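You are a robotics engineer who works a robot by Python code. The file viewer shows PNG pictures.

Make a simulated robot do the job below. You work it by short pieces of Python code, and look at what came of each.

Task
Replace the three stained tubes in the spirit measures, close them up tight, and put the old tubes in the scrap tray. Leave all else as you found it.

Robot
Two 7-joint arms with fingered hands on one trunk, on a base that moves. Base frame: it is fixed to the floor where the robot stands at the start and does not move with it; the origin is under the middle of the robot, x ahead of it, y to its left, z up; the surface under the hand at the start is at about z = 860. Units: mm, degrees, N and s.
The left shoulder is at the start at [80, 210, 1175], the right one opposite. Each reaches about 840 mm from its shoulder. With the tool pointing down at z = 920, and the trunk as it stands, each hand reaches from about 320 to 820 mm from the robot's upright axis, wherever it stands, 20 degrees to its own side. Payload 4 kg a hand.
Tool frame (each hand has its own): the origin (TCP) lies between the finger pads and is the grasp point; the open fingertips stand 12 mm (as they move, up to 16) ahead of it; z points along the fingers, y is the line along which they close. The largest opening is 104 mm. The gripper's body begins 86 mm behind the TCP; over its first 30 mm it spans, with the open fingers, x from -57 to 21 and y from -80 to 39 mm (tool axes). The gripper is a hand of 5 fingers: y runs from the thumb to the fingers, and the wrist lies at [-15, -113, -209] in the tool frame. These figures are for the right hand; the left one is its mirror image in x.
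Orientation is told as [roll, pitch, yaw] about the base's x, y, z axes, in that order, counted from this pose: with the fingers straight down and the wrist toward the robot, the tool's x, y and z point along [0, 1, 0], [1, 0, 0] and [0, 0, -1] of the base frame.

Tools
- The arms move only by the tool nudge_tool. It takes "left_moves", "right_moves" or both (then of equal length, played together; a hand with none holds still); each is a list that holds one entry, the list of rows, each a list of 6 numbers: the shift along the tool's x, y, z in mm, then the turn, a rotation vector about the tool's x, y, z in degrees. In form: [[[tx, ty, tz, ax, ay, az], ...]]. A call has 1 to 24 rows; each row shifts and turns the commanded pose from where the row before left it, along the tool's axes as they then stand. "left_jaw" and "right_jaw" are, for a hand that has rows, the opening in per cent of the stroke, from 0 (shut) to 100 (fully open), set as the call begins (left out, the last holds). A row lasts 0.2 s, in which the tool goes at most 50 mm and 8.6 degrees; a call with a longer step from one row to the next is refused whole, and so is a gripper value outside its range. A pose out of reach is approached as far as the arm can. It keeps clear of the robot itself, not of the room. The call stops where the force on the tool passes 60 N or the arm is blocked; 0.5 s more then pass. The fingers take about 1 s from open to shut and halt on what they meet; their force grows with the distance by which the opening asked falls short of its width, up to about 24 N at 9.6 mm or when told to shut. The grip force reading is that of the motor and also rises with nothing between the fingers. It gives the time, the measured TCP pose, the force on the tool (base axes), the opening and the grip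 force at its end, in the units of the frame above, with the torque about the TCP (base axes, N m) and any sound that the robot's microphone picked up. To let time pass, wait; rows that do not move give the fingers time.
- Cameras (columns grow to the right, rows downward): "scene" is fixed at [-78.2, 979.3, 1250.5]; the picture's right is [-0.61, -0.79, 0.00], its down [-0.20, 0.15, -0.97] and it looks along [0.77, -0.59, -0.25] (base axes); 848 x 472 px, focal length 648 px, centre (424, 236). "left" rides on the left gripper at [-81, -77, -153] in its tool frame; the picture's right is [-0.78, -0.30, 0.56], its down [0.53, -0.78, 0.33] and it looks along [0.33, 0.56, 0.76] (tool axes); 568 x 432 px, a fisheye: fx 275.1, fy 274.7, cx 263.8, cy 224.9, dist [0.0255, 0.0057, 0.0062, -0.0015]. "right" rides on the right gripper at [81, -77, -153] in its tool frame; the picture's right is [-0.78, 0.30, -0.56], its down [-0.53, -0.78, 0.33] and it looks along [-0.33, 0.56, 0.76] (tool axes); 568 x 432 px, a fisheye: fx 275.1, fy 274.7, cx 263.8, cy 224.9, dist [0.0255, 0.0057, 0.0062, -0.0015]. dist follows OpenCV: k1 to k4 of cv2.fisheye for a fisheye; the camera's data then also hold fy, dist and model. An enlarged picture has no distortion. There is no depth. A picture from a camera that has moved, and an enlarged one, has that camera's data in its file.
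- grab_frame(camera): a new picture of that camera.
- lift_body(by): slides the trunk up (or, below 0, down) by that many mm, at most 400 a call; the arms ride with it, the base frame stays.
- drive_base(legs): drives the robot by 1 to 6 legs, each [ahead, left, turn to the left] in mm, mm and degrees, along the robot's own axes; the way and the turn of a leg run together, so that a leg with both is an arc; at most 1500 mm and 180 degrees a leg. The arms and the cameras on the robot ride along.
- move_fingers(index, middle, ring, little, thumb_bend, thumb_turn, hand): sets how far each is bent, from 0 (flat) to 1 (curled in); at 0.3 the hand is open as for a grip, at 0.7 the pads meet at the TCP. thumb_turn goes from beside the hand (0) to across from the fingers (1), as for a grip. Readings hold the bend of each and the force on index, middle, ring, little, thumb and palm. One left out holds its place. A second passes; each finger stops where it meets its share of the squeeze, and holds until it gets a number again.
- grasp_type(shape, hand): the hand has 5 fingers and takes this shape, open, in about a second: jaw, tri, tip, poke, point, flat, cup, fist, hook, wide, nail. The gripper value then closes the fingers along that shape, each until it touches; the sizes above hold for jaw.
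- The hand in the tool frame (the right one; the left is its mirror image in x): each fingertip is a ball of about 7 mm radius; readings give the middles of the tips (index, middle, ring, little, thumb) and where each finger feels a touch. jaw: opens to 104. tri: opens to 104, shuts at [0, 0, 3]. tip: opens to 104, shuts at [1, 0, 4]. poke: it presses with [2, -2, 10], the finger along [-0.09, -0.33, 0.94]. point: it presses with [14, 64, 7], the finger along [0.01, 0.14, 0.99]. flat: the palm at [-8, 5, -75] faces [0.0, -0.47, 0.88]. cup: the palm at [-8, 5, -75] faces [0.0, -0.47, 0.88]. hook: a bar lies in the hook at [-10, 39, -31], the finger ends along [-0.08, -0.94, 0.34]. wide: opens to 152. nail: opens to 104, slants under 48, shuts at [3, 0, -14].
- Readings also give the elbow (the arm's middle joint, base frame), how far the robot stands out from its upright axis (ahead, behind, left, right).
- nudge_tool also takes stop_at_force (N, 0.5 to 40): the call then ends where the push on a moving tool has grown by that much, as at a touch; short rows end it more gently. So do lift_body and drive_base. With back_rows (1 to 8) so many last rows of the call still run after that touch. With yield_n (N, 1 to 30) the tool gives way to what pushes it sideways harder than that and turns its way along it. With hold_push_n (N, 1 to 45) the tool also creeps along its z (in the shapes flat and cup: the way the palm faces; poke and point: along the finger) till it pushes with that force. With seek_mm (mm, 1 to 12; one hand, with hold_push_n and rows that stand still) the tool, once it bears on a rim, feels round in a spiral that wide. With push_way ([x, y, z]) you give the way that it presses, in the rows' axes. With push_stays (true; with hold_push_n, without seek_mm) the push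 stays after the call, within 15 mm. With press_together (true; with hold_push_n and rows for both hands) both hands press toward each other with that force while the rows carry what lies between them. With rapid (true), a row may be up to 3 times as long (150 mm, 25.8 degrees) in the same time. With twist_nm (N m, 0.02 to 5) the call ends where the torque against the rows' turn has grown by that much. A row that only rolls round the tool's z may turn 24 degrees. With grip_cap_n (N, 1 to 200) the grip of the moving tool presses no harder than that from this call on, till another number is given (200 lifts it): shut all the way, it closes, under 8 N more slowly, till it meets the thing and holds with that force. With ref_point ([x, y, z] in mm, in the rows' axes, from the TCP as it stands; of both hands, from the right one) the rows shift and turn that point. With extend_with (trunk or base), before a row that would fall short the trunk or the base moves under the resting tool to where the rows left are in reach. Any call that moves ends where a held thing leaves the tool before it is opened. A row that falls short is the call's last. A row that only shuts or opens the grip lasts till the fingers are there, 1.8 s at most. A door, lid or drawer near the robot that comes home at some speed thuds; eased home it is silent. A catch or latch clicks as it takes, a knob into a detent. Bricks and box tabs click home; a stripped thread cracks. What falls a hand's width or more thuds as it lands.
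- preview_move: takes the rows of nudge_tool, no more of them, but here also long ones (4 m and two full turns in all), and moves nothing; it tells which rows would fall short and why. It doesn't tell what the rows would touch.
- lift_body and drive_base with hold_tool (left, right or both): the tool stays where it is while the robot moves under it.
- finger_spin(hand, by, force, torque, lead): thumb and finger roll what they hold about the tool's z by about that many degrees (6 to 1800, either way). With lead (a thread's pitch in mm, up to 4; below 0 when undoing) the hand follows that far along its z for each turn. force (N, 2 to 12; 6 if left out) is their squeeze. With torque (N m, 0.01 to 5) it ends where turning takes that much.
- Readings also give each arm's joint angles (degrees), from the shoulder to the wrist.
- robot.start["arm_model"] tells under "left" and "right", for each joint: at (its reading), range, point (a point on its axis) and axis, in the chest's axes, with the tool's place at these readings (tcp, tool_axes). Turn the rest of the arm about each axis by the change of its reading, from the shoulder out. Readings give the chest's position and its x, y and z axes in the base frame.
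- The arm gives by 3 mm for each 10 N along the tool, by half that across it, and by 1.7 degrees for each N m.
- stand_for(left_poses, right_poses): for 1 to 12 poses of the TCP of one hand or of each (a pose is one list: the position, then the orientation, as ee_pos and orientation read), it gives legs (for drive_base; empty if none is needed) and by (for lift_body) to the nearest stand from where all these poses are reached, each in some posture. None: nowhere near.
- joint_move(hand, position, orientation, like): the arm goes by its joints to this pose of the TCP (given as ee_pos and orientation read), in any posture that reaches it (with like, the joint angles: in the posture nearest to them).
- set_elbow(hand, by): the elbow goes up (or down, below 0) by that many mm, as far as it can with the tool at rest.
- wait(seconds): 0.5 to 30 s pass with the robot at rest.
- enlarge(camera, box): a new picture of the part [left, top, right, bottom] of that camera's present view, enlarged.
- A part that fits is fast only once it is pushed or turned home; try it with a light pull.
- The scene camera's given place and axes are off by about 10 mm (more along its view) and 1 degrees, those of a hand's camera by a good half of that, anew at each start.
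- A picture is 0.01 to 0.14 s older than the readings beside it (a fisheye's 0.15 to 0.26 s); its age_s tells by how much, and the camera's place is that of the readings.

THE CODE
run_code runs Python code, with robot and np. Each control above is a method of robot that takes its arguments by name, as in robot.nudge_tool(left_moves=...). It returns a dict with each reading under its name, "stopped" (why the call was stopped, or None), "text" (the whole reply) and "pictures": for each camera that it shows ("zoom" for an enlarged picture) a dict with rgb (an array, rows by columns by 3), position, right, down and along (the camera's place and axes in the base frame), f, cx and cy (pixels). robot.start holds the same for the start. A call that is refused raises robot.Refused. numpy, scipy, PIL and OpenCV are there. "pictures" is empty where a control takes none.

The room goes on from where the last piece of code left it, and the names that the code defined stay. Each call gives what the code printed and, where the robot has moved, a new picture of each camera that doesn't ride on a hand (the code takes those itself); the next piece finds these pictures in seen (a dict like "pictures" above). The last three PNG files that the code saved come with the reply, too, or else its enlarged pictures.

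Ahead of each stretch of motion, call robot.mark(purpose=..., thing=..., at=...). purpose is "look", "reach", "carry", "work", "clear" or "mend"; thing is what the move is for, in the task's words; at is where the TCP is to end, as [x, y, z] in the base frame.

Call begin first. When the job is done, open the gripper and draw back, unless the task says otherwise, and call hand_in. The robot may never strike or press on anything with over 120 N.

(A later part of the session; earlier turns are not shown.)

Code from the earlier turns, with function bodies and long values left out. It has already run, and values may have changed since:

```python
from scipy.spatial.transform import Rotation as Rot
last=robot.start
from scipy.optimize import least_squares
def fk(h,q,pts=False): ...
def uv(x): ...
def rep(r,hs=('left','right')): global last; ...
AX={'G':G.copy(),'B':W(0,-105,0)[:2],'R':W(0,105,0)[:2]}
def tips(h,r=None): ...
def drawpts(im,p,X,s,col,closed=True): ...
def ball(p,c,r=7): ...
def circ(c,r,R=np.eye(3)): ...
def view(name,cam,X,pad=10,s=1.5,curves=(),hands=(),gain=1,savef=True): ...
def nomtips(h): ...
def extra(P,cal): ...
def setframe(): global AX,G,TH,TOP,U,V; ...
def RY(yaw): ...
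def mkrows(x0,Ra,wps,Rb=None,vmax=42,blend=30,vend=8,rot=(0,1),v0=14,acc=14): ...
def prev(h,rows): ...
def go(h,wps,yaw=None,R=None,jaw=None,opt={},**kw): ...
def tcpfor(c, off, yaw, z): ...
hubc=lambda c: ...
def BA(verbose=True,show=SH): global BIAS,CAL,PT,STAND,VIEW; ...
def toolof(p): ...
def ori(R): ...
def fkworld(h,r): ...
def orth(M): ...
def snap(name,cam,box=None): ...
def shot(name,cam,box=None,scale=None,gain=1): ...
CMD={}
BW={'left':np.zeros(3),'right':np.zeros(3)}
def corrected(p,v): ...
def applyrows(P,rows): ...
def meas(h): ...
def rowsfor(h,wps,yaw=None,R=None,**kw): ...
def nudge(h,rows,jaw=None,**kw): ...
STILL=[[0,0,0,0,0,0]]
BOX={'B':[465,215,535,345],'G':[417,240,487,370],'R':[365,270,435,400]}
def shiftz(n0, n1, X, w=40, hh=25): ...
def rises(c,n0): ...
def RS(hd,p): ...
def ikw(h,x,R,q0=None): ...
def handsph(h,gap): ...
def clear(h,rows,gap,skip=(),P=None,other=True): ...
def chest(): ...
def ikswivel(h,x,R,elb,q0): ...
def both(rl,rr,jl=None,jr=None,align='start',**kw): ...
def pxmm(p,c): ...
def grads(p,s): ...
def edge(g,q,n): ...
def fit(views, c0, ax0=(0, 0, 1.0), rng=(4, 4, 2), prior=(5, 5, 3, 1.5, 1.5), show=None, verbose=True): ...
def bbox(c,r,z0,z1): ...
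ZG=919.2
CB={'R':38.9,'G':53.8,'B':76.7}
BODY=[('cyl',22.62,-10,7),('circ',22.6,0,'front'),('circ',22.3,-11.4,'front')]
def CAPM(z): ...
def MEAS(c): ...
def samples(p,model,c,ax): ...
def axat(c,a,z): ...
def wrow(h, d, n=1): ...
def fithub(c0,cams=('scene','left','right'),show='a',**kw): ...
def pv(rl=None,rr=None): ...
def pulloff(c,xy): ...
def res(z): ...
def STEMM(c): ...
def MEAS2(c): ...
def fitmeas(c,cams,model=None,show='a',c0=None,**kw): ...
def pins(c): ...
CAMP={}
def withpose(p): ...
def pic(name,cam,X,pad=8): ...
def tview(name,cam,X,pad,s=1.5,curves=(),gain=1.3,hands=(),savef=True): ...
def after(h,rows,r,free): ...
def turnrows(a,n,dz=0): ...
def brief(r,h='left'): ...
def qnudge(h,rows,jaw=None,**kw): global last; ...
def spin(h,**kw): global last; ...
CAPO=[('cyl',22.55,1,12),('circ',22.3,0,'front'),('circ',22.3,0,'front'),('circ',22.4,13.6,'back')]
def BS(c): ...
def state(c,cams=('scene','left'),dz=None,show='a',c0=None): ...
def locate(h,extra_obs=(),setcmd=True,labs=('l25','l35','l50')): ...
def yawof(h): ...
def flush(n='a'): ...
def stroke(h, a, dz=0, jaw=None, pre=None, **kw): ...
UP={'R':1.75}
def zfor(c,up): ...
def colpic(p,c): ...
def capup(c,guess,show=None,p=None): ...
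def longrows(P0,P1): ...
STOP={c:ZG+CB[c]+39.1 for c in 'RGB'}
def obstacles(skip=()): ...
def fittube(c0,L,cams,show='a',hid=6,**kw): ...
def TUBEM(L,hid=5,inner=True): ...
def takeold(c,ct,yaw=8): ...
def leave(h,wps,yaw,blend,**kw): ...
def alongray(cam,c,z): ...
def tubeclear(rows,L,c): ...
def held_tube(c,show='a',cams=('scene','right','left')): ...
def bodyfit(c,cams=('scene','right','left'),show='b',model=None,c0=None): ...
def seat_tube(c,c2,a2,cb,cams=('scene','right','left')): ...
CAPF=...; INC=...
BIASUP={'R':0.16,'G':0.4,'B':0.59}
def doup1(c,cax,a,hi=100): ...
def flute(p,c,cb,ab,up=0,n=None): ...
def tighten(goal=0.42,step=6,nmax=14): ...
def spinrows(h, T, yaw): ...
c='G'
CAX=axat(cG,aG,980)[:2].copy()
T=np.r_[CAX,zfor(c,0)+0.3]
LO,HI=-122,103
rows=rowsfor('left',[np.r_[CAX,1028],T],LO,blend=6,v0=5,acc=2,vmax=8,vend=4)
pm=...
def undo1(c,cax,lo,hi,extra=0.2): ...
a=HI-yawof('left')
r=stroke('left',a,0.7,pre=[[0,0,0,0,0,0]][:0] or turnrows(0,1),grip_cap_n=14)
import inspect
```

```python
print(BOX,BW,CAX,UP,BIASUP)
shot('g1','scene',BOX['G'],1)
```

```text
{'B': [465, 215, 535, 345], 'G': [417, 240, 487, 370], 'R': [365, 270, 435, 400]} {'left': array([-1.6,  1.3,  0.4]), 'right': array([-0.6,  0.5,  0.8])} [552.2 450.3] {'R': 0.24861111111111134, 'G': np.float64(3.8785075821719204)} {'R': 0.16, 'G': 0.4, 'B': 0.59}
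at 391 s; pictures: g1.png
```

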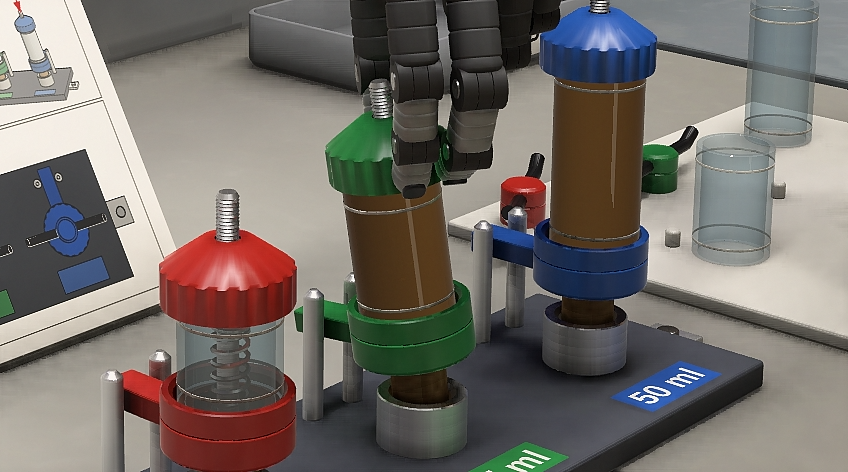

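```python
CMD['left']=meas('left')
locate('left')
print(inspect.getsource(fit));print(CAPF,BODY,CAPO,INC)
shot('l1','left',None,1.5)
c='G';X=bbox(AX[c]+np.array([4,4]),32,890,STOP[c]+5)
cb,ab=fit([(pic('mscene','scene',X),BODY+STEMM(c))],[*(AX[c]+np.array([2,3])),ZG],ax0=np.array([.06,.08,1.]),show='b',rng=(4,4,2),prior=(5,5,2,6,6))
print(cb,ab,cb+ab*(CB[c]+3+7))
```

```text
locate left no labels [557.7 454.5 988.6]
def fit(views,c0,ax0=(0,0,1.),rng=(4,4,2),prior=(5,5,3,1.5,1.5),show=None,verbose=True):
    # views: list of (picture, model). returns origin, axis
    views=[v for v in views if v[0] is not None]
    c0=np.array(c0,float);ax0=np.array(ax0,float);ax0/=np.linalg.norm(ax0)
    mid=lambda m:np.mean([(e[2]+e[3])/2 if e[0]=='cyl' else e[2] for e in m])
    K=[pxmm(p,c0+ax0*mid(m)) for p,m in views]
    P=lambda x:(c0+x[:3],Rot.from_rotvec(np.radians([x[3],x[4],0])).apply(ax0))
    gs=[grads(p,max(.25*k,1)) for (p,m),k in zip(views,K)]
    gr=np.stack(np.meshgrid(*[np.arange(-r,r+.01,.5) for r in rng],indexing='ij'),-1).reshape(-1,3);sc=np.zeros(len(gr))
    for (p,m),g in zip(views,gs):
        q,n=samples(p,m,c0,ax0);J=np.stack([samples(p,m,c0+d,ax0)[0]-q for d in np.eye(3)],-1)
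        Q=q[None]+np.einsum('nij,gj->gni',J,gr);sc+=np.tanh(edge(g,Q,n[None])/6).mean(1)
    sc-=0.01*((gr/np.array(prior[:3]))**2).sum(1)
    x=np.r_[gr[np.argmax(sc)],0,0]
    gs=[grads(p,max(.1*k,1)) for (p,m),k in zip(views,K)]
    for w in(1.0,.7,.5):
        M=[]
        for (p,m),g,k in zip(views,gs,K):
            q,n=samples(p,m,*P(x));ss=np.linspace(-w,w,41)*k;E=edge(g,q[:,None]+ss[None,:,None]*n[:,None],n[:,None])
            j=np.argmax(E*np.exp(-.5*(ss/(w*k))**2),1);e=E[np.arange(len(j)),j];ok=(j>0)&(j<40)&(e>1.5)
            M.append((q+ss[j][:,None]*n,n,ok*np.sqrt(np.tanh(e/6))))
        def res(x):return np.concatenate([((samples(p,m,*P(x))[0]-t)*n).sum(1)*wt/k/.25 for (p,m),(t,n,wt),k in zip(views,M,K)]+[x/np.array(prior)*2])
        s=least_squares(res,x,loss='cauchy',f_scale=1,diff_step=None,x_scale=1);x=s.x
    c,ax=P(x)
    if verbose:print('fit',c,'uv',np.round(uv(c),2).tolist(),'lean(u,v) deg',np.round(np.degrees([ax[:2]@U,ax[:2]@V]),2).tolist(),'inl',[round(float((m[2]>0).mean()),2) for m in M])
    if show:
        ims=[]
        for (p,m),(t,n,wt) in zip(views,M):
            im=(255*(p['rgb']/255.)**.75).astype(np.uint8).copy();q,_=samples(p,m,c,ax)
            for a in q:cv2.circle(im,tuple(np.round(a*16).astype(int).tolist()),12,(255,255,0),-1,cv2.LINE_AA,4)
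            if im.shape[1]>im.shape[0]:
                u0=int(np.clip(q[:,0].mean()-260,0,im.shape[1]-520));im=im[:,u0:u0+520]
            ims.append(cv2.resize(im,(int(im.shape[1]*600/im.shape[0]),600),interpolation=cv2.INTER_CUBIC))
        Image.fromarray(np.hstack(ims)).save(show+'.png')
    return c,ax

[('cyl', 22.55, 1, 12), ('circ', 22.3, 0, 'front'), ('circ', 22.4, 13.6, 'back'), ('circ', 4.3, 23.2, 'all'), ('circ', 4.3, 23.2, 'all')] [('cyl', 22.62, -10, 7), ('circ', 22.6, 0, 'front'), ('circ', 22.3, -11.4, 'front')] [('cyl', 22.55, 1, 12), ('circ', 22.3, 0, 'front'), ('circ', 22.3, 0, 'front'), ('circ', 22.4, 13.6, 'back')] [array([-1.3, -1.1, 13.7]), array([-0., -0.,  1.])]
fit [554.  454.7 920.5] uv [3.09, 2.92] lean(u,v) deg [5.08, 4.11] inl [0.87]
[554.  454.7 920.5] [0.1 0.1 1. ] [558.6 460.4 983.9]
at 391 s; pictures: l1.png, b.png
```

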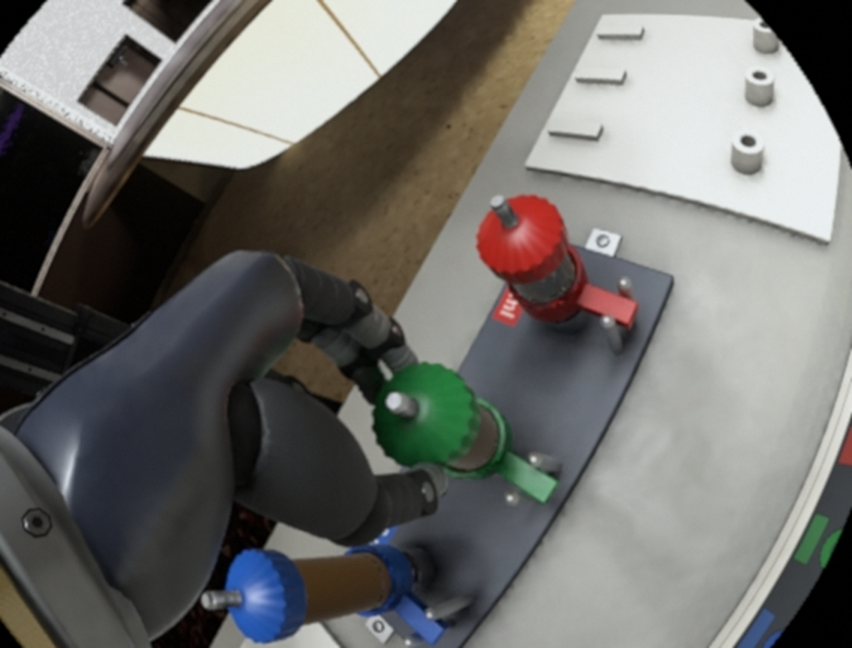

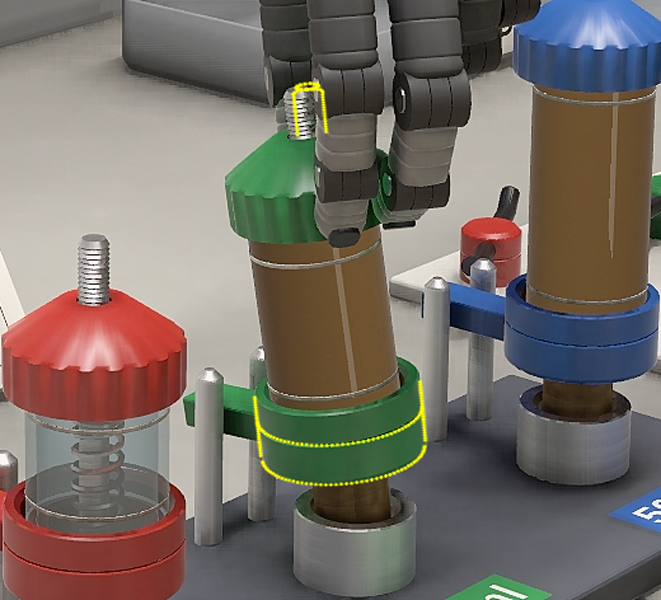

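```python
c0=np.array([560,461,977.]);a0=np.array([.08,.11,1.])
X=bbox(c0,28,c0[2]-18,c0[2]+40)
mod=CAPF+[('cyl',3.9,25,35)]
cc,ac=fit([(pic('c'+k,k,X),mod) for k in ('scene','left')],c0,a0,show='a',rng=(6,6,3),prior=(6,6,3,4,4))
xt,Rt=CAMP['left']['tool'];print('cap in tool',Rt.T@(cc-xt), 'off axis',cc[:2]-AX['G'],AX)
```

```text
fit [561.2 460.9 976.2] uv [11.47, 7.48] lean(u,v) deg [3.19, 4.8] inl [0.56, 0.95]
cap in tool [-7.6 -1.1 12.2] off axis [9.7 9.6] {'R': array([530.4, 553.8]), 'G': array([551.5, 451.3]), 'B': array([572.5, 348.7])}
at 391 s; pictures: a.png
```

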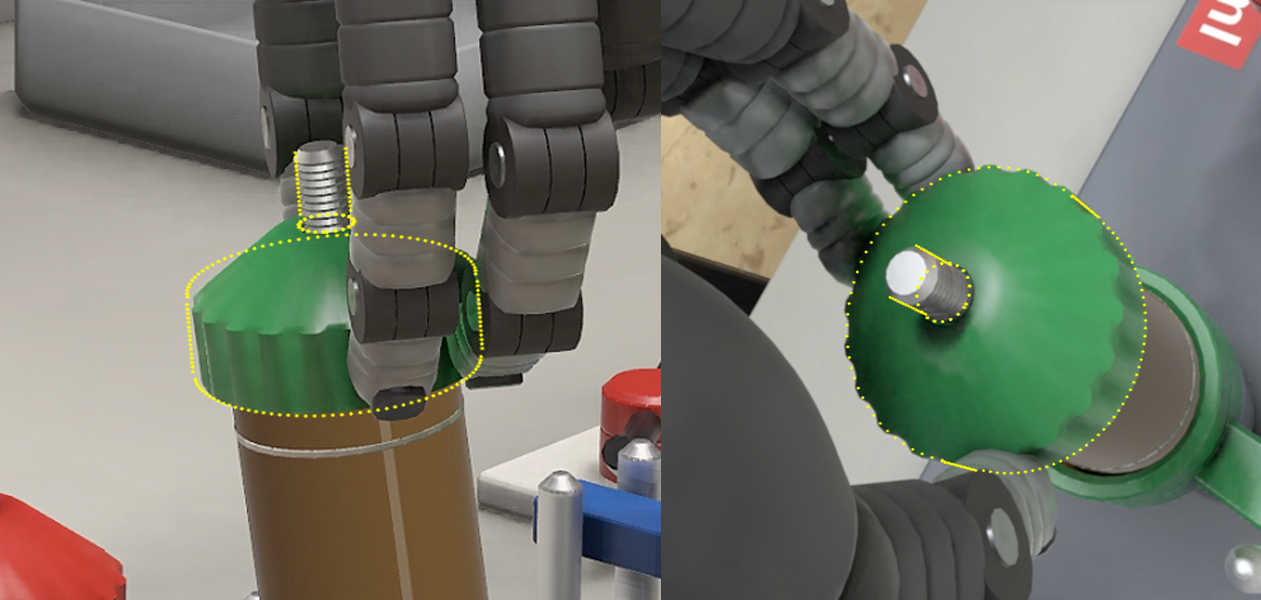

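```python
AM=robot.start['arm_model']['left']
AM=robot.start['arm_model']
def ikfix(h,x,R,j3,q0,cpos=None,C=None):
    C=orth(np.array(last['chest axes']).T) if C is None else C;c=np.array(last['chest position']) if cpos is None else cpos
    xl,Rl=C.T@(x-c),C.T@R
    idx=[0,1,3,4,5,6]
    def f(p):
        q=np.zeros(7);q[idx]=p;q[2]=j3;a,b=fk(h,q);return np.r_[a-xl,Rot.from_matrix(b@Rl.T).as_rotvec()*300]
    s=least_squares(f,np.array(q0)[idx],max_nfev=40);q=np.zeros(7);q[idx]=s.x;q[2]=j3
    return q,np.linalg.norm(s.fun),(fk(h,q,True)[2]@C.T+c)
def fmap(x,cpos=None,h='left',yaws=range(-140,161,20),j3s=range(-140,61,20)):
    rg=np.array(AM[h]['range'])
    q00=ikfix(h,x,RY(-20),-7,[-3,27,-7,107,18,-99,-17],cpos)[0]
    print('      j3:',' '.join(f'{j:10d}' for j in j3s))
    rowq={}
    for seq in([y for y in yaws if y>=-20],[y for y in yaws if y<-20][::-1]):
        q0=q00
        for y in seq:
            q0=ikfix(h,x,RY(y),0,q0,cpos)[0];out={}
            for js in([j for j in j3s if j>=0],[j for j in j3s if j<0][::-1]):
                q=q0
                for j in js:
                    q,e,P=ikfix(h,x,RY(y),j,q,cpos)
                    bad=''.join(str(i+1) for i in range(7) if not rg[i,0]<=q[i]<=rg[i,1])
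                    out[j]=('X' if e>1 else ('!'+bad if bad else f'{P[3][2]:.0f}/{q[6]:.0f}'))
            rowq[y]=out
    for y in yaws:print(f'yaw {y:5d}',' '.join(f'{rowq[y][j]:>10s}' for j in j3s))
fmap(np.r_[AX['G'],987])
```

```text
j3:       -140       -120       -100        -80        -60        -40        -20          0         20         40         60
yaw  -140  1359/-136  1317/-128  1265/-122  1212/-119  1167/-118         !6         !6         !6         !6         !6         !6
yaw  -120         !5  1325/-113  1264/-105  1202/-101  1151/-100  1117/-102         !6         !6         !6         !6         !6
yaw  -100         !5   1334/-98   1261/-88   1187/-82   1131/-82   1096/-84   1078/-89         !6         !6         !6         !6
yaw   -80         !5   1342/-80   1255/-67   1168/-62   1108/-63   1074/-67   1058/-72   1053/-77         !6         !6         !6
yaw   -60         !5   1348/-52   1245/-39   1145/-39   1083/-44   1053/-49   1040/-55   1036/-60   1040/-67   1053/-75   1083/-87
yaw   -40   1429/-45     1350/0    1230/-4   1119/-14   1061/-24   1036/-31   1027/-37   1024/-43   1026/-48   1036/-56   1060/-66
yaw   -20    1434/94    1349/55    1214/31    1096/11    1044/-3   1025/-11   1018/-17   1017/-23   1018/-28   1025/-35   1044/-44
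yaw     0   1437/112    1347/86    1204/59    1084/35    1036/20    1021/11     1015/5    1014/-0    1015/-5   1020/-11   1036/-20
yaw    20   1436/124   1348/106    1207/83    1088/59    1038/43    1022/33    1016/27    1014/22    1016/17    1022/12     1038/3
yaw    40   1433/133   1349/122   1220/104    1105/82    1050/65    1029/55    1021/48    1019/43    1021/38    1029/32    1050/25
yaw    60   1425/141   1349/136   1237/123   1130/104         !6    1043/75    1032/67    1029/61    1032/56    1042/51    1069/45
yaw    80   1413/148   1346/147   1250/139         !6         !6         !6         !6         !6    1047/73    1061/68    1093/64
yaw   100   1398/155   1339/157   1258/154         !6         !6         !6         !6         !6         !6    1083/86    1117/83
yaw   120   1382/163   1330/167   1263/166         !6         !6         !6         !6         !6         !6         !6   1140/102
yaw   140         !7         !7         !7        !67         !6         !6         !6         !6         !6         !6         !6
yaw   160         !7         !7         !7        !67        !67        !67         !6         !6         !6         !6         !6
at 391 s; pictures: none, as the robot has not moved
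```

```python
cp=np.array(last['chest position'])
for dz in (70,140):
    print('G dz',dz);fmap(np.r_[AX['G'],987],cp+[0,0,dz],yaws=range(-160,161,20))
print('B 150');fmap(np.r_[AX['B'],1008],cp+[0,0,150],yaws=range(-160,161,20))
```

```text
G dz 70
      j3:       -140       -120       -100        -80        -60        -40        -20          0         20         40         60
yaw  -160  1364/-153  1333/-148  1295/-144  1257/-143  1225/-144         !6         !6         !6         !6         !6        !67
yaw  -140  1373/-139  1337/-133  1294/-128  1250/-126  1214/-126  1188/-129         !6         !6         !6         !6         !6
yaw  -120  1387/-126  1343/-117  1290/-111  1238/-108  1197/-108  1169/-110  1154/-115         !6         !6         !6         !6
yaw  -100         !5  1348/-101   1283/-93   1221/-90   1175/-90   1147/-93   1133/-97  1128/-102  1133/-109         !6         !6
yaw   -80         !5   1350/-82   1271/-72   1199/-70   1151/-72   1125/-76   1113/-80   1109/-85   1113/-91   1125/-98  1150/-108
yaw   -60         !5   1348/-53   1252/-45   1172/-48   1127/-53   1106/-58   1097/-63   1094/-68   1097/-73   1105/-79   1126/-88
yaw   -40     1428/8     1341/1   1229/-12   1144/-24   1106/-33   1091/-40   1086/-45   1084/-49   1086/-53   1091/-59   1105/-66
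yaw   -20    1428/96    1331/51    1204/21    1120/-0   1092/-12   1083/-19   1080/-23   1079/-26   1080/-30   1083/-35   1091/-41
yaw     0   1427/112    1324/81    1189/49    1108/25    1086/13     1080/7     1078/3    1078/-0    1078/-3    1080/-7   1086/-13
yaw    20   1427/126   1326/103    1193/75    1112/51    1087/39    1081/33    1079/29    1078/26    1079/23    1081/19    1087/13
yaw    40   1428/137   1335/121    1214/99    1129/78    1097/65    1086/58    1082/53    1081/49    1082/46    1086/42    1096/36
yaw    60   1426/145   1344/136   1239/120   1156/102    1114/88    1097/79    1090/74    1088/69    1090/65    1096/60    1114/55
yaw    80   1420/151   1350/148   1261/138   1184/123   1137/110   1113/100    1103/93    1100/87    1103/82    1113/78    1136/73
yaw   100   1409/157   1350/157   1277/152         !6         !6         !6         !6         !6    1121/99    1134/95    1161/92
yaw   120   1395/164   1346/166   1286/164         !6         !6         !6         !6         !6         !6   1156/113   1184/110
yaw   140         !7         !7         !7        !67         !6         !6         !6         !6         !6         !6   1204/129
yaw   160         !7         !7         !7         !7        !67        !67         !6         !6         !6         !6         !6
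G dz 140
      j3:       -140       -120       -100        -80        -60        -40        -20          0         20         40         60
yaw  -160  1367/-158  1349/-156  1328/-154  1306/-153  1287/-154  1272/-156  1263/-158  1260/-161  1263/-164  1272/-167  1287/-170
yaw  -140  1380/-144  1356/-140  1327/-137  1298/-136  1274/-136  1256/-138  1245/-141  1241/-144  1245/-148  1255/-153  1274/-157
yaw  -120  1396/-130  1362/-124  1323/-119  1285/-117  1254/-117  1233/-120  1221/-123  1217/-127  1221/-132  1233/-138  1254/-144
yaw  -100         !5  1366/-108  1314/-101   1267/-98   1231/-99  1209/-102  1197/-105  1193/-110  1197/-115  1209/-121  1231/-129
yaw   -80         !5   1365/-89   1300/-80   1243/-79   1207/-81   1186/-84   1177/-88   1174/-93   1176/-98  1186/-104  1206/-112
yaw   -60         !5   1358/-60   1278/-54   1217/-57   1183/-62   1168/-67   1161/-71   1159/-75   1161/-79   1168/-85   1183/-92
yaw   -40    1427/23    1345/-7   1252/-21   1190/-34   1165/-42   1155/-48   1152/-52   1151/-55   1152/-59   1155/-63   1164/-70
yaw   -20    1424/95    1330/46    1226/12    1170/-9   1154/-19   1149/-25   1148/-28   1147/-31   1148/-33   1149/-37   1153/-42
yaw     0   1421/111    1320/76    1210/42    1160/18     1150/8     1147/4     1147/2    1147/-0    1147/-2    1147/-5    1150/-9
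yaw    20   1422/125    1323/99    1215/70    1162/49    1151/40    1148/35    1147/33    1147/31    1147/28    1148/26    1150/22
yaw    40   1426/137   1336/119    1237/96    1177/78    1157/68    1151/62    1149/59    1148/56    1149/53    1151/50    1157/45
yaw    60   1428/146   1351/135   1264/118   1201/103    1172/92    1160/85    1155/80    1154/77    1155/73    1160/69    1171/65
yaw    80   1426/152   1362/147   1288/136   1228/124   1193/113   1175/105    1167/99    1165/95    1167/91    1175/87    1193/83
yaw   100   1418/157   1366/156   1306/150   1254/142   1217/133   1195/125   1185/118   1181/113   1185/108   1195/104   1217/101
yaw   120   1405/162   1365/163   1318/161   1275/156   1241/150   1219/143   1207/136   1203/131   1207/126   1219/122   1241/119
yaw   140   1390/169   1360/171   1325/171   1291/168   1263/164   1243/159   1231/154   1227/149   1231/144   1243/141   1263/138
yaw   160         !7         !7         !7         !7         !7         !7   1254/170   1250/167   1253/163   1264/160   1280/158
B 150
      j3:       -140       -120       -100        -80        -60        -40        -20          0         20         40         60
yaw  -160  1380/-149  1363/-147  1344/-145  1324/-144  1306/-145  1292/-146  1283/-148  1280/-150  1283/-153  1292/-155  1306/-158
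yaw  -140  1401/-135  1374/-130  1343/-126  1311/-124  1285/-124  1265/-126  1254/-129  1250/-132  1254/-137  1265/-141  1285/-146
yaw  -120         !5  1381/-113  1337/-107  1295/-105  1261/-105  1238/-107  1226/-110  1222/-115  1226/-120  1238/-126  1261/-132
yaw  -100         !5   1384/-95   1326/-87   1273/-85   1236/-86   1213/-89   1201/-93   1198/-97  1201/-102  1213/-109  1235/-116
yaw   -80         !5   1382/-72   1309/-63   1248/-63   1211/-67   1191/-71   1182/-75   1179/-80   1182/-84   1190/-90   1210/-98
yaw   -60   1448/-69   1373/-28   1287/-30   1222/-38   1189/-46   1174/-52   1168/-56   1167/-60   1168/-65   1174/-70   1188/-77
yaw   -40    1448/86    1362/33     1263/6   1199/-12   1173/-23   1164/-29   1161/-34   1160/-38   1161/-41   1164/-46   1173/-53
yaw   -20   1446/106    1352/70    1245/38    1184/16     1166/4    1160/-2    1158/-6   1158/-10   1158/-13   1160/-17   1165/-23
yaw     0   1445/120    1351/94    1244/66    1183/45    1165/34    1160/28    1158/24    1158/21    1158/18    1160/14     1165/8
yaw    20   1447/132   1360/113    1259/91    1195/72    1171/61    1163/55    1160/51    1159/48    1160/44    1163/41    1171/35
yaw    40   1448/141   1371/129   1283/113    1217/97    1185/86    1172/78    1167/74    1165/70    1166/66    1172/62    1185/57
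yaw    60   1445/147   1381/141   1306/131   1244/118   1206/107    1187/99    1179/93    1176/88    1179/84    1187/80    1206/76
yaw    80   1436/152   1384/151   1323/145   1269/136   1231/127   1209/118   1197/112   1194/106   1197/102    1208/98    1231/95
yaw   100   1422/158   1382/158   1335/156   1291/151   1257/144   1234/137   1221/130   1217/125   1221/120   1234/116   1256/114
yaw   120   1404/164   1376/165   1342/165   1309/162   1281/158   1261/153   1249/148   1245/143   1249/139   1260/136   1281/134
yaw   140   1384/171         !7         !7         !7   1302/170   1287/168   1278/165   1275/162   1278/159   1287/156   1302/155
yaw   160         !7         !7         !7         !7         !7         !7         !7         !7         !7         !7         !7
at 391 s; pictures: none, as the robot has not moved
```

```python
CMD['left']=meas('left')
d=np.r_[AX['G']-(cc+ac*7)[:2],0]*0.97;d[2]=0.3
t=CMD['left'][1].T@d
rows=[[*(t*f).round(2).tolist(),0,0,4*1.0] for f in(.25,.4,.35)]+STILL*2
print(d,rows);pv(rows)
robot.mark(purpose='mend',thing='green 35 ml measure, stand it upright again',at=(CMD['left'][0]+d).tolist())
r=nudge('left',rows)
locate('left')
c0=np.r_[AX['G'],976.5];X=bbox(c0,28,c0[2]-18,c0[2]+40)
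cc,ac=fit([(pic('c'+k,k,X),mod) for k in ('scene','left')],c0,show='a',rng=(6,6,3),prior=(6,6,3,4,4))
xt,Rt=CAMP['left']['tool'];print('cap in tool',Rt.T@(cc-xt), 'off axis',cc[:2]-AX['G'])
shot('g1','scene',BOX['G'],1)
```

```text
[-9.7 -9.9  0.3] [[3.18, 1.37, 0.0, 0, 0, 4.0], [5.08, 2.2, 0.01, 0, 0, 4.0], [4.45, 1.92, 0.01, 0, 0, 4.0], [0, 0, 0, 0, 0, 0], [0, 0, 0, 0, 0, 0]]
   preview: every row is in reach
t 392.8 stopped: None
left [547.7 442.8 988.5] uv [-5.4 -7.5] ori [1.5, -0.1, 147.2] F [0.1, 1.5, 0.3] M [0.03, 0.02, 0.06] gap 34.4 ff [7.4, 3.6, 0.0, 0.0, 9.3, 0.0] q [-10.2, 100.2, -141.4, 57.0, 127.4, -93.4, 170.5]
  > left joints allow a turn about the tool's z of: [70.0, 0.0]
   cmd [546.1 445.9 989.9] meas-cmd [-0.  -1.8 -1. ]
locate left no labels [546.  444.  988.5]
fit [551.6 451.3 975.9] uv [0.09, -0.03] lean(u,v) deg [-0.6, -0.02] inl [0.5, 0.92]
cap in tool [-9.5 -0.8 12.4] off axis [ 0.1 -0.1]
at 393 s; pictures: scene, a.png, g1.png
```

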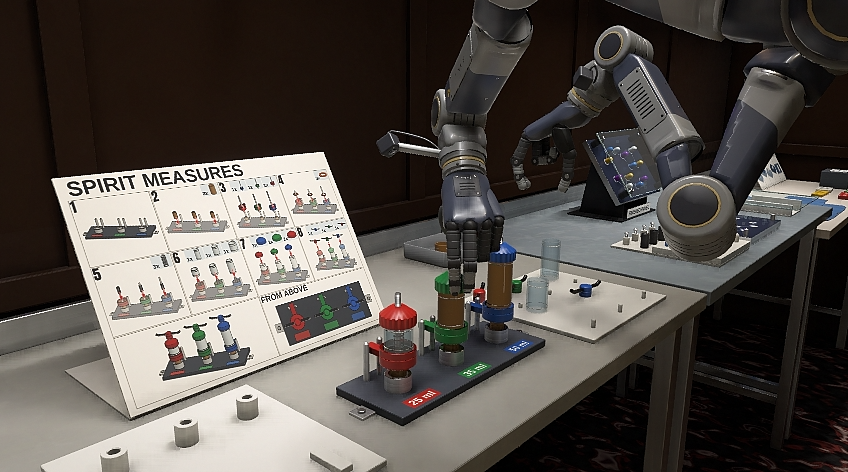

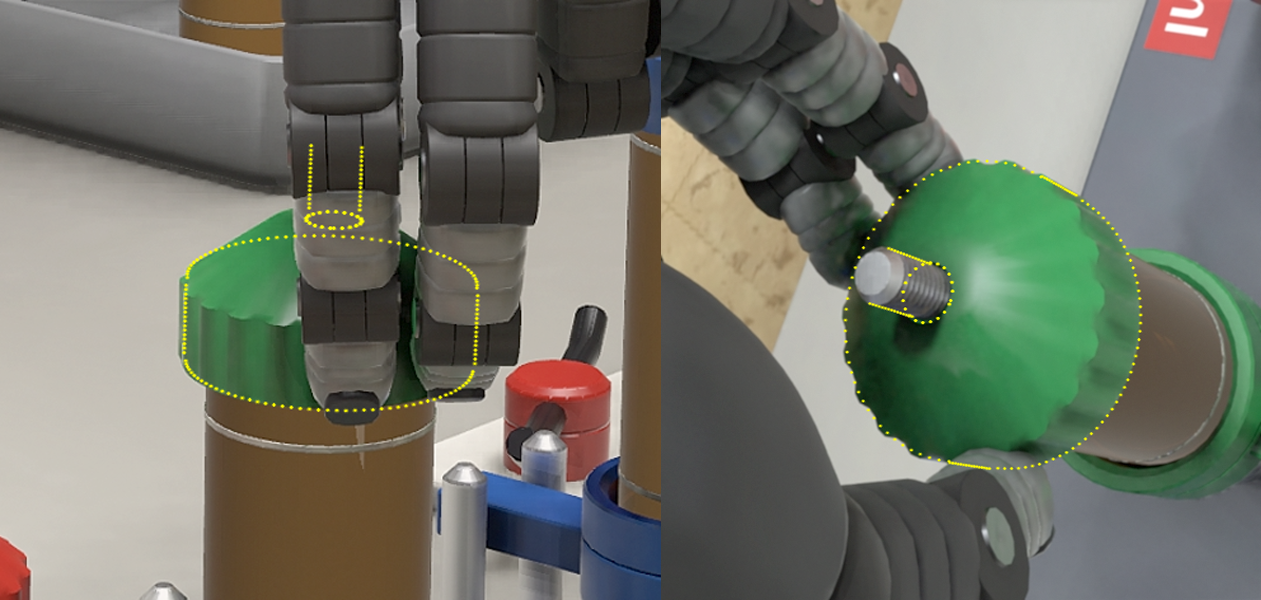

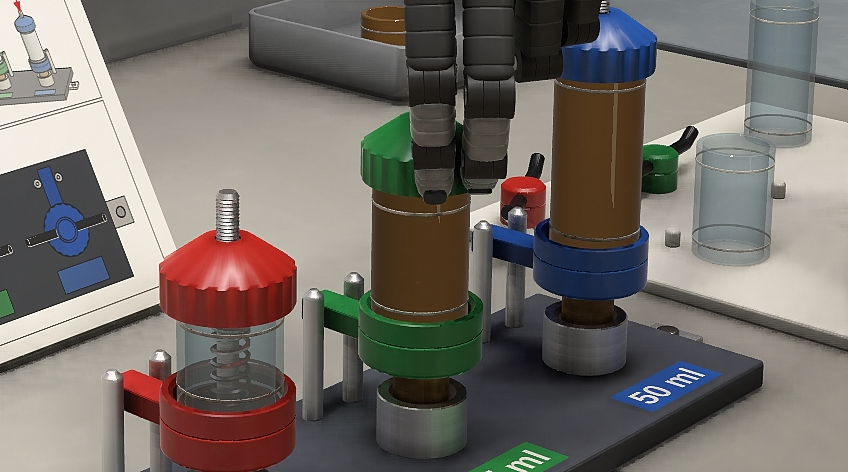

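```python
CMD['left']=CAMP['left']['tool']
CAX=AX['G'].copy()
tgt=np.r_[CAX,989.0]
robot.mark(purpose='mend',thing='green cap, new grip with a better arm posture',at=tgt.tolist())
rows=STILL*2+rowsfor('left',[tgt],110)
print(np.round(rows,1));pv(rows)
r=nudge('left',rows,60)
x0=meas('left')[0]
r=rep(robot.lift_body(by=140,hold_tool='left'));print(meas('left')[0]-x0,r['left_elbow'],r['chest position'])
shot('g1','scene',BOX['G'],1)
```

```text
[[ 0.   0.   0.   0.   0.   0. ]
 [ 0.   0.   0.   0.   0.   0. ]
 [-1.3 -0.1 -0.1 -0.  -0.2  3.6]
 [-2.6 -0.  -0.2 -0.  -0.4  7.2]
 [-2.8  0.3 -0.2 -0.  -0.5  7.8]
 [-1.7  0.4 -0.1 -0.  -0.3  4.9]
 [-0.7  0.2 -0.  -0.  -0.1  2.1]]
   preview: every row is in reach
t 395.6 stopped: None
left [554.6 451.2 988.3] uv [ 3.  -0.7] ori [-0.1, 0.3, 121.5] F [-0.1, -0.3, -0.4] M [0.0, 0.0, 0.01] gap 62.7 ff [0.0, 0.0, 0.1, 0.0, 0.0, 0.0] q [-4.3, 98.8, -128.8, 69.2, 102.0, -92.7, 161.5]
  > left joints allow a turn about the tool's z of: [100.0, -30.0]
   cmd [551.5 451.3 989. ] meas-cmd [ 1.4  1.2 -0.3]
t 398.2 stopped: None
left [553.2 450.2 988.1] uv [ 1.4 -1.4] ori [-0.2, 0.3, 121.6] F [-0.8, 0.9, -0.2] M [0.01, 0.0, 0.0] gap 62.7 ff [0.0, 0.2, 0.0, 0.0, 0.0, 0.0] q [-10.7, 79.2, -135.0, 52.1, 96.2, -82.3, 160.8]
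right [ 661.9  167.4 1214.7] uv [  51.1 -300.3] ori [0.2, 0.4, 21.4] F [-0.6, -0.6, 0.2] M [0.02, 0.0, 0.0] gap 52.4 ff [0.0, 0.0, 0.0, 0.0, 0.1, 0.0] q [-46.6, 40.4, 59.6, 122.5, -26.8, -102.5, -28.4]
[-1.4 -1.  -0.2] [418.3, 476.3, 1402.7] [165.5, 160.7, 1446.3]
at 398 s; pictures: scene, g1.png
```

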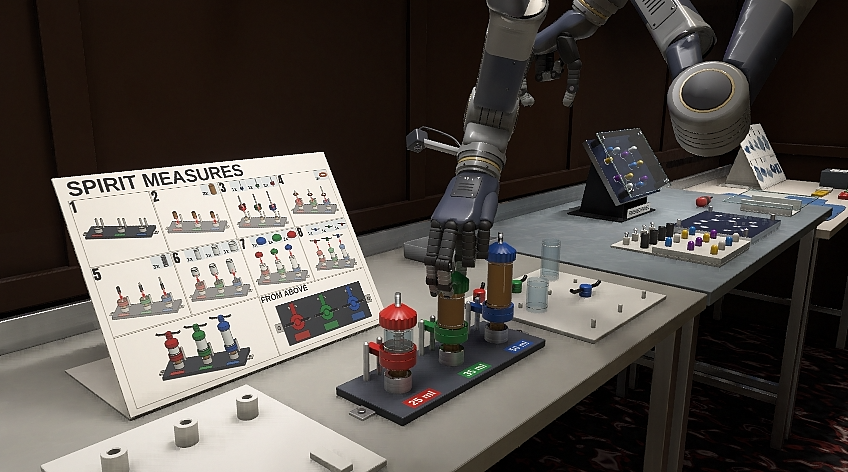

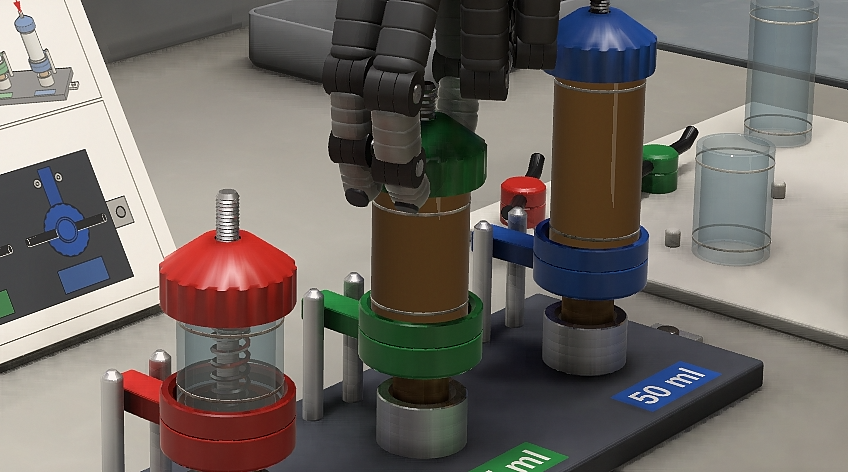

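```python
r=rep(robot.set_elbow(hand='left',by=-200),('left',));print(r['left_elbow'])
CMD['left']=meas('left')
print(yawof('left'))
pv(turnrows(230,10)+turnrows(-230,10))
print(capup('G',3.1,True));flush()
```

```text
t 400.7 stopped: None
left [552.7 450.5 988.6] uv [ 1. -1.] ori [0.0, 0.3, 121.6] F [0.2, -0.5, -0.2] M [-0.01, -0.01, -0.01] gap 62.7 ff [0.0, 0.1, 0.1, 0.0, 0.1, 0.0] q [-12.2, 40.1, -40.9, 52.1, -0.3, -111.9, 134.4]
[311.7, 440.7, 1206.3]
110.00326691430223
   preview: every row is in reach
   cap up 3.14 body lift -0.44
(np.float64(3.139297144581363), np.float64(-0.43546233692723035))
at 401 s; pictures: scene, a.png
```

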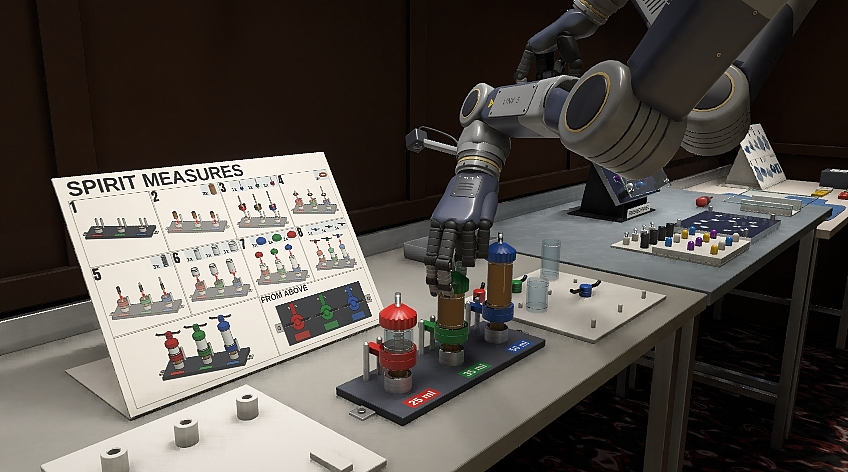

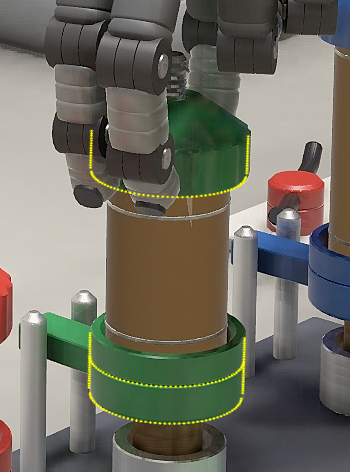

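```python
def short(r):return [l for l in r['text'].split('\n') if 'out of reach' in l or 'short by' in l]
def qnudge(h,rows,jaw=None,**kw):
    global last
    a={h+'_moves':[rows]}
    if jaw is not None:a[h+'_jaw']=float(jaw)
    r=robot.nudge_tool(**a,**kw);last=r;CAMP.pop(h,None)
    CMD[h]=meas(h) if (r['stopped'] or 'hold_push_n' in kw or short(r)) else applyrows(CMD[h],rows)
    brief(r,h)
    if short(r):raise Exception('FELL SHORT '+str(short(r)))
    m=meas(h);e=np.degrees(Rot.from_matrix(m[1]@CMD[h][1].T).magnitude())
    if np.linalg.norm(m[0]-CMD[h][0])>5 or e>4:raise Exception(f'OFF {m[0]-CMD[h][0]} {e}')
    return r
def after(h,rows,r,free):
    if np.abs(np.array(rows)).max()>0 or not free:CAMP.pop(h,None)
    if r['stopped'] or not free or short(r):CMD[h]=meas(h)
    else:CMD[h]=applyrows(CMD[h],rows)
    print('   cmd',CMD[h][0],'meas-cmd',meas(h)[0]-CMD[h][0])
    if short(r):print('!!!!!! FELL SHORT',short(r))
UP['G']=2.95;CAX=np.array([551.7,451.0])
robot.mark(purpose='work',thing='green cap, unscrew',at=[*CAX,zfor('G',UP['G'])])
d=np.r_[CAX,zfor('G',UP['G'])]-CMD['left'][0];print(d)
a=-120-yawof('left');n=10
rows=wrow('left',d)+turnrows(-a,n)+STILL
r=qnudge('left',rows,54);print(r['left_joint angles'],r['left_elbow'],meas('left')[0])
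robot.wait(seconds=0.5) if False else None
locate('left',setcmd=False)
c0=np.r_[AX['G'],976.];X=bbox(c0,28,c0[2]-18,c0[2]+40)
cc,ac=fit([(pic('c'+k,k,X),mod) for k in ('scene','left')],c0,show='a',rng=(4,4,2),prior=(6,6,3,2,2))
xt,Rt=CAMP['left']['tool'];print('cap in tool',Rt.T@(cc-xt), 'off axis',cc[:2]-AX['G'])
```

```text
[ 0.6 -0.8 -2.7]
   yaw -108.6 Mz 0.01 F [0.3, 0.0, -0.7] gap 55.4 ff [0.0, 0.1, 0.0, 0.0, 0.0, 0.0]  []
[15.1, 58.5, -81.8, 38.7, 98.4, -85.4, -117.0] [313.3, 567.8, 1288.0] [552.3 451.4 987.2]
locate left ['l25', 'l35', 'l50'] rms 0.06 corr [-0.66, -0.7, 0.43, -0.16, -0.05, 0.2] sd [0.28, 0.18, 0.21] true [553.7 450.3 986.1] uv [ 2.  -1.4] ori [   0.4   -0.4 -108.4] minus cmd [ 2.  -0.7 -0.1]
fit [551.3 452.1 976.1] uv [-0.02, 0.88] lean(u,v) deg [-0.11, 0.07] inl [0.82, 0.87]
cap in tool [-3.  -1.1 10. ] off axis [-0.2  0.8]
at 404 s; pictures: scene, a.png
```

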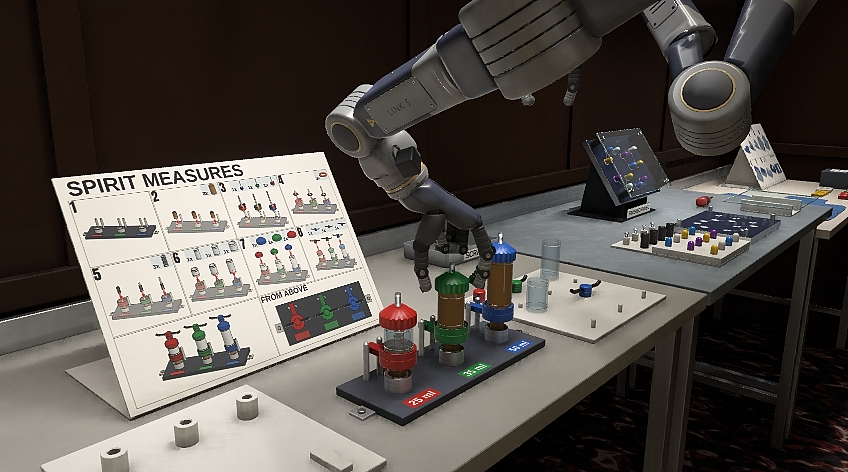

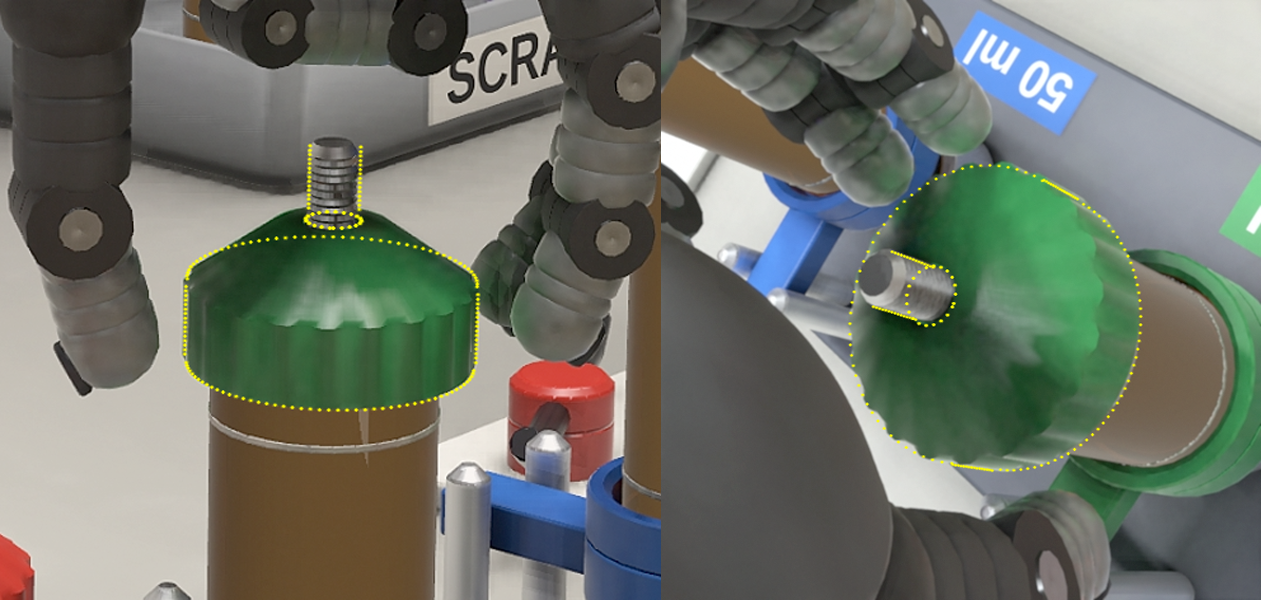

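```python
r=stroke('left',222,222/360*1.25+0.2,jaw=0,pre=[[-2.2,0,0,0,0,0]],grip_cap_n=14)
print(r['left_joint angles'],r['left_elbow'],meas('left')[0],r['left_fingertips'])
print(capup('G',3.7,True));flush()
```

```text
yaw 113.2 Mz -0.03 F [-0.5, -0.8, -0.8] gap 36.7 ff [6.7, 5.6, 0.0, 0.0, 13.0, 0.0]  []
[-9.8, 37.4, -44.2, 57.0, -3.4, -110.0, 128.1] [295.9, 446.2, 1201.8] [553.  453.1 987.1] [[-9.1, 24.3, 4.2], [9.0, 25.5, 2.8], [24.8, -5.5, -65.7], [37.0, -4.5, -70.7], [1.0, -26.7, 3.0]]
   cap up 4.15 body lift -0.49
(np.float64(4.151216350582402), np.float64(-0.49383295391066895))
at 407 s; pictures: scene, a.png
```

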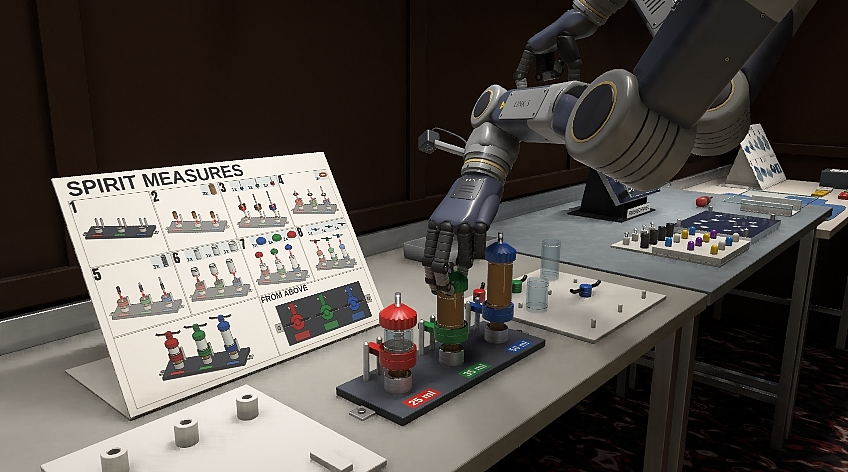

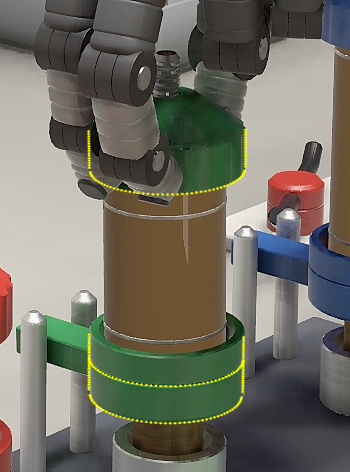

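```python
robot.mark(purpose='carry',thing='green cap, off the stem',at=(CMD['left'][0]+[0,0,42]).tolist())
r=qnudge('left',[[0,0,-.2,0,0,-8],[0,0,-.8,0,0,-6],[0,0,-1.5,0,0,-2],[0,0,-1.5,0,0,0]]+STILL*2)
print(capup('G',7.7,True));flush()
```

```text
yaw 129.2 Mz 0.01 F [0.5, -1.0, -1.2] gap 36.5 ff [6.9, 5.9, 0.1, 0.1, 12.7, 0.0]  []
   cap up 4.05 body lift 2.06
(np.float64(4.046429516218339), np.float64(2.0560830934991827))
at 408 s; pictures: scene, a.png
```

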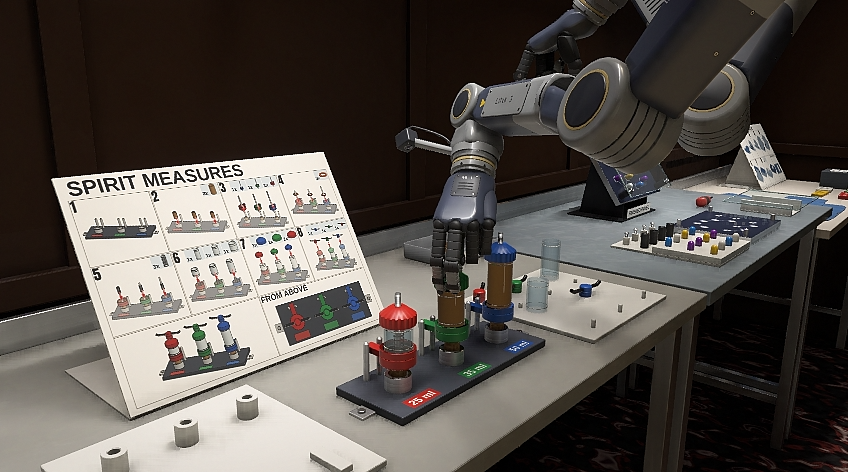

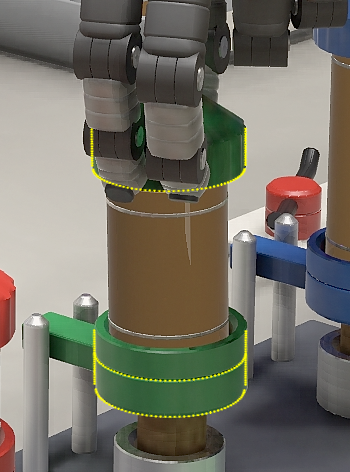

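```python
robot.mark(purpose='work',thing='green cap, unscrew',at=[*CAX,zfor('G',3.7)])
r=qnudge('left',wrow('left',[0,0,-3.6],2))
r=stroke('left',-25-yawof('left'),0,jaw=54)
print(meas('left')[0],r['left_joint angles'])
locate('left')
c0=np.r_[AX['G'],976.5];X=bbox(c0,28,c0[2]-18,c0[2]+40)
cc,ac=fit([(pic('c'+k,k,X),mod) for k in ('scene','left')],c0,show='b',rng=(4,4,2),prior=(6,6,3,2,2))
xt,Rt=CAMP['left']['tool'];print('cap in tool',Rt.T@(cc-xt), 'off axis',cc[:2]-AX['G'])
```

```text
yaw 129.2 Mz -0.02 F [0.7, -1.3, -1.5] gap 36.5 ff [7.0, 5.8, 0.0, 0.1, 12.7, 0.0]  []
   yaw -13.6 Mz 0.01 F [-0.4, 0.0, -0.4] gap 56.2 ff [0.1, 0.0, 0.0, 0.0, 0.0, 0.0]  []
[550.8 453.1 986.4] [53.6, 33.0, -90.7, 87.0, 36.7, -50.0, -6.4]
locate left ['l25', 'l35', 'l50'] rms 0.02 corr [-2.08, 2.32, 0.75, -0.07, -0.0, 0.02] sd [0.28, 0.2, 0.17] true [551.  454.5 986.6] uv [0.2 3.2] ori [  0.1  -0.3 -13.5] minus cmd [ 1.4  2.8 -1. ]
fit [550.  451.6 976.9] uv [-1.42, 0.61] lean(u,v) deg [0.74, 0.53] inl [0.7, 0.98]
cap in tool [-3.1 -0.4  9.8] off axis [-1.6  0.2]
at 413 s; pictures: scene, b.png
```

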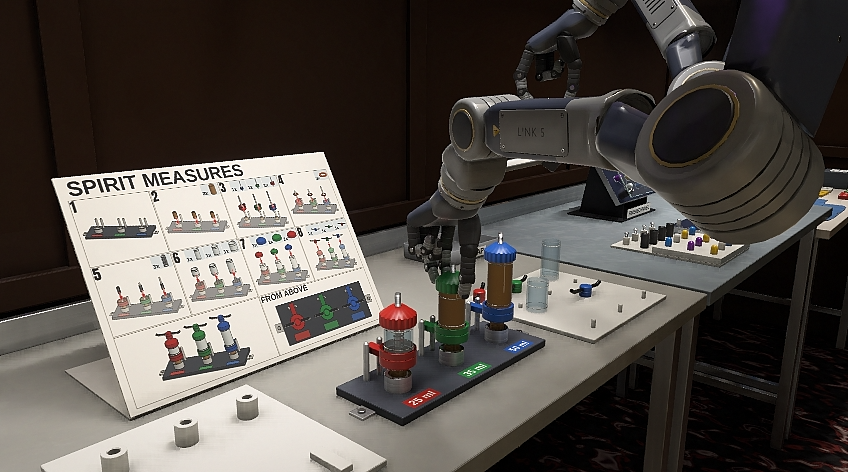

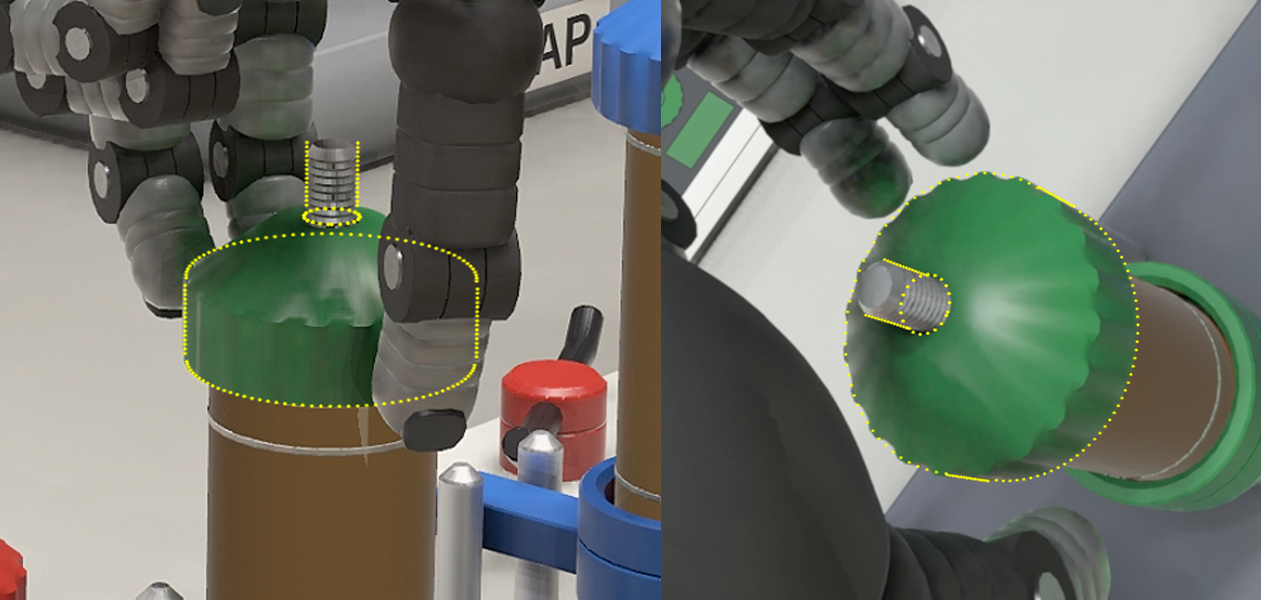

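```python
r=stroke('left',130,0.6,jaw=0,pre=[[-2.6,0,0,0,0,0]],grip_cap_n=14)
print(r['left_joint angles'],r['left_elbow'],meas('left')[0],r['left_fingertips'])
robot.mark(purpose='carry',thing='green cap, off the stem',at=(CMD['left'][0]+[0,0,42]).tolist())
r=qnudge('left',[[0,0,-1,0,0,-3],[0,0,-1.7,0,0,0],[0,0,-1.8,0,0,0]]+STILL*2)
print(capup('G',7.,True));flush()
```

```text
yaw 116.7 Mz -0.01 F [-0.2, 0.8, -0.5] gap 36.2 ff [7.4, 5.5, 0.1, 0.0, 12.3, 0.0]  []
[-12.0, 38.0, -41.1, 55.0, -3.8, -111.2, 130.5] [300.3, 438.0, 1202.0] [551.  449.9 987.6] [[-8.6, 24.8, 4.2], [9.1, 24.6, 2.8], [25.4, -6.7, -62.6], [36.5, -7.2, -68.4], [0.3, -26.9, 2.7]]
   yaw 119.5 Mz 0.0 F [-0.5, -0.2, 0.2] gap 36.9 ff [6.0, 3.7, 0.0, 0.1, 9.6, 0.0]  []
   cap up 9.04 body lift -0.14
(np.float64(9.042331186552431), np.float64(-0.13774023836072047))
at 417 s; pictures: scene, a.png
```

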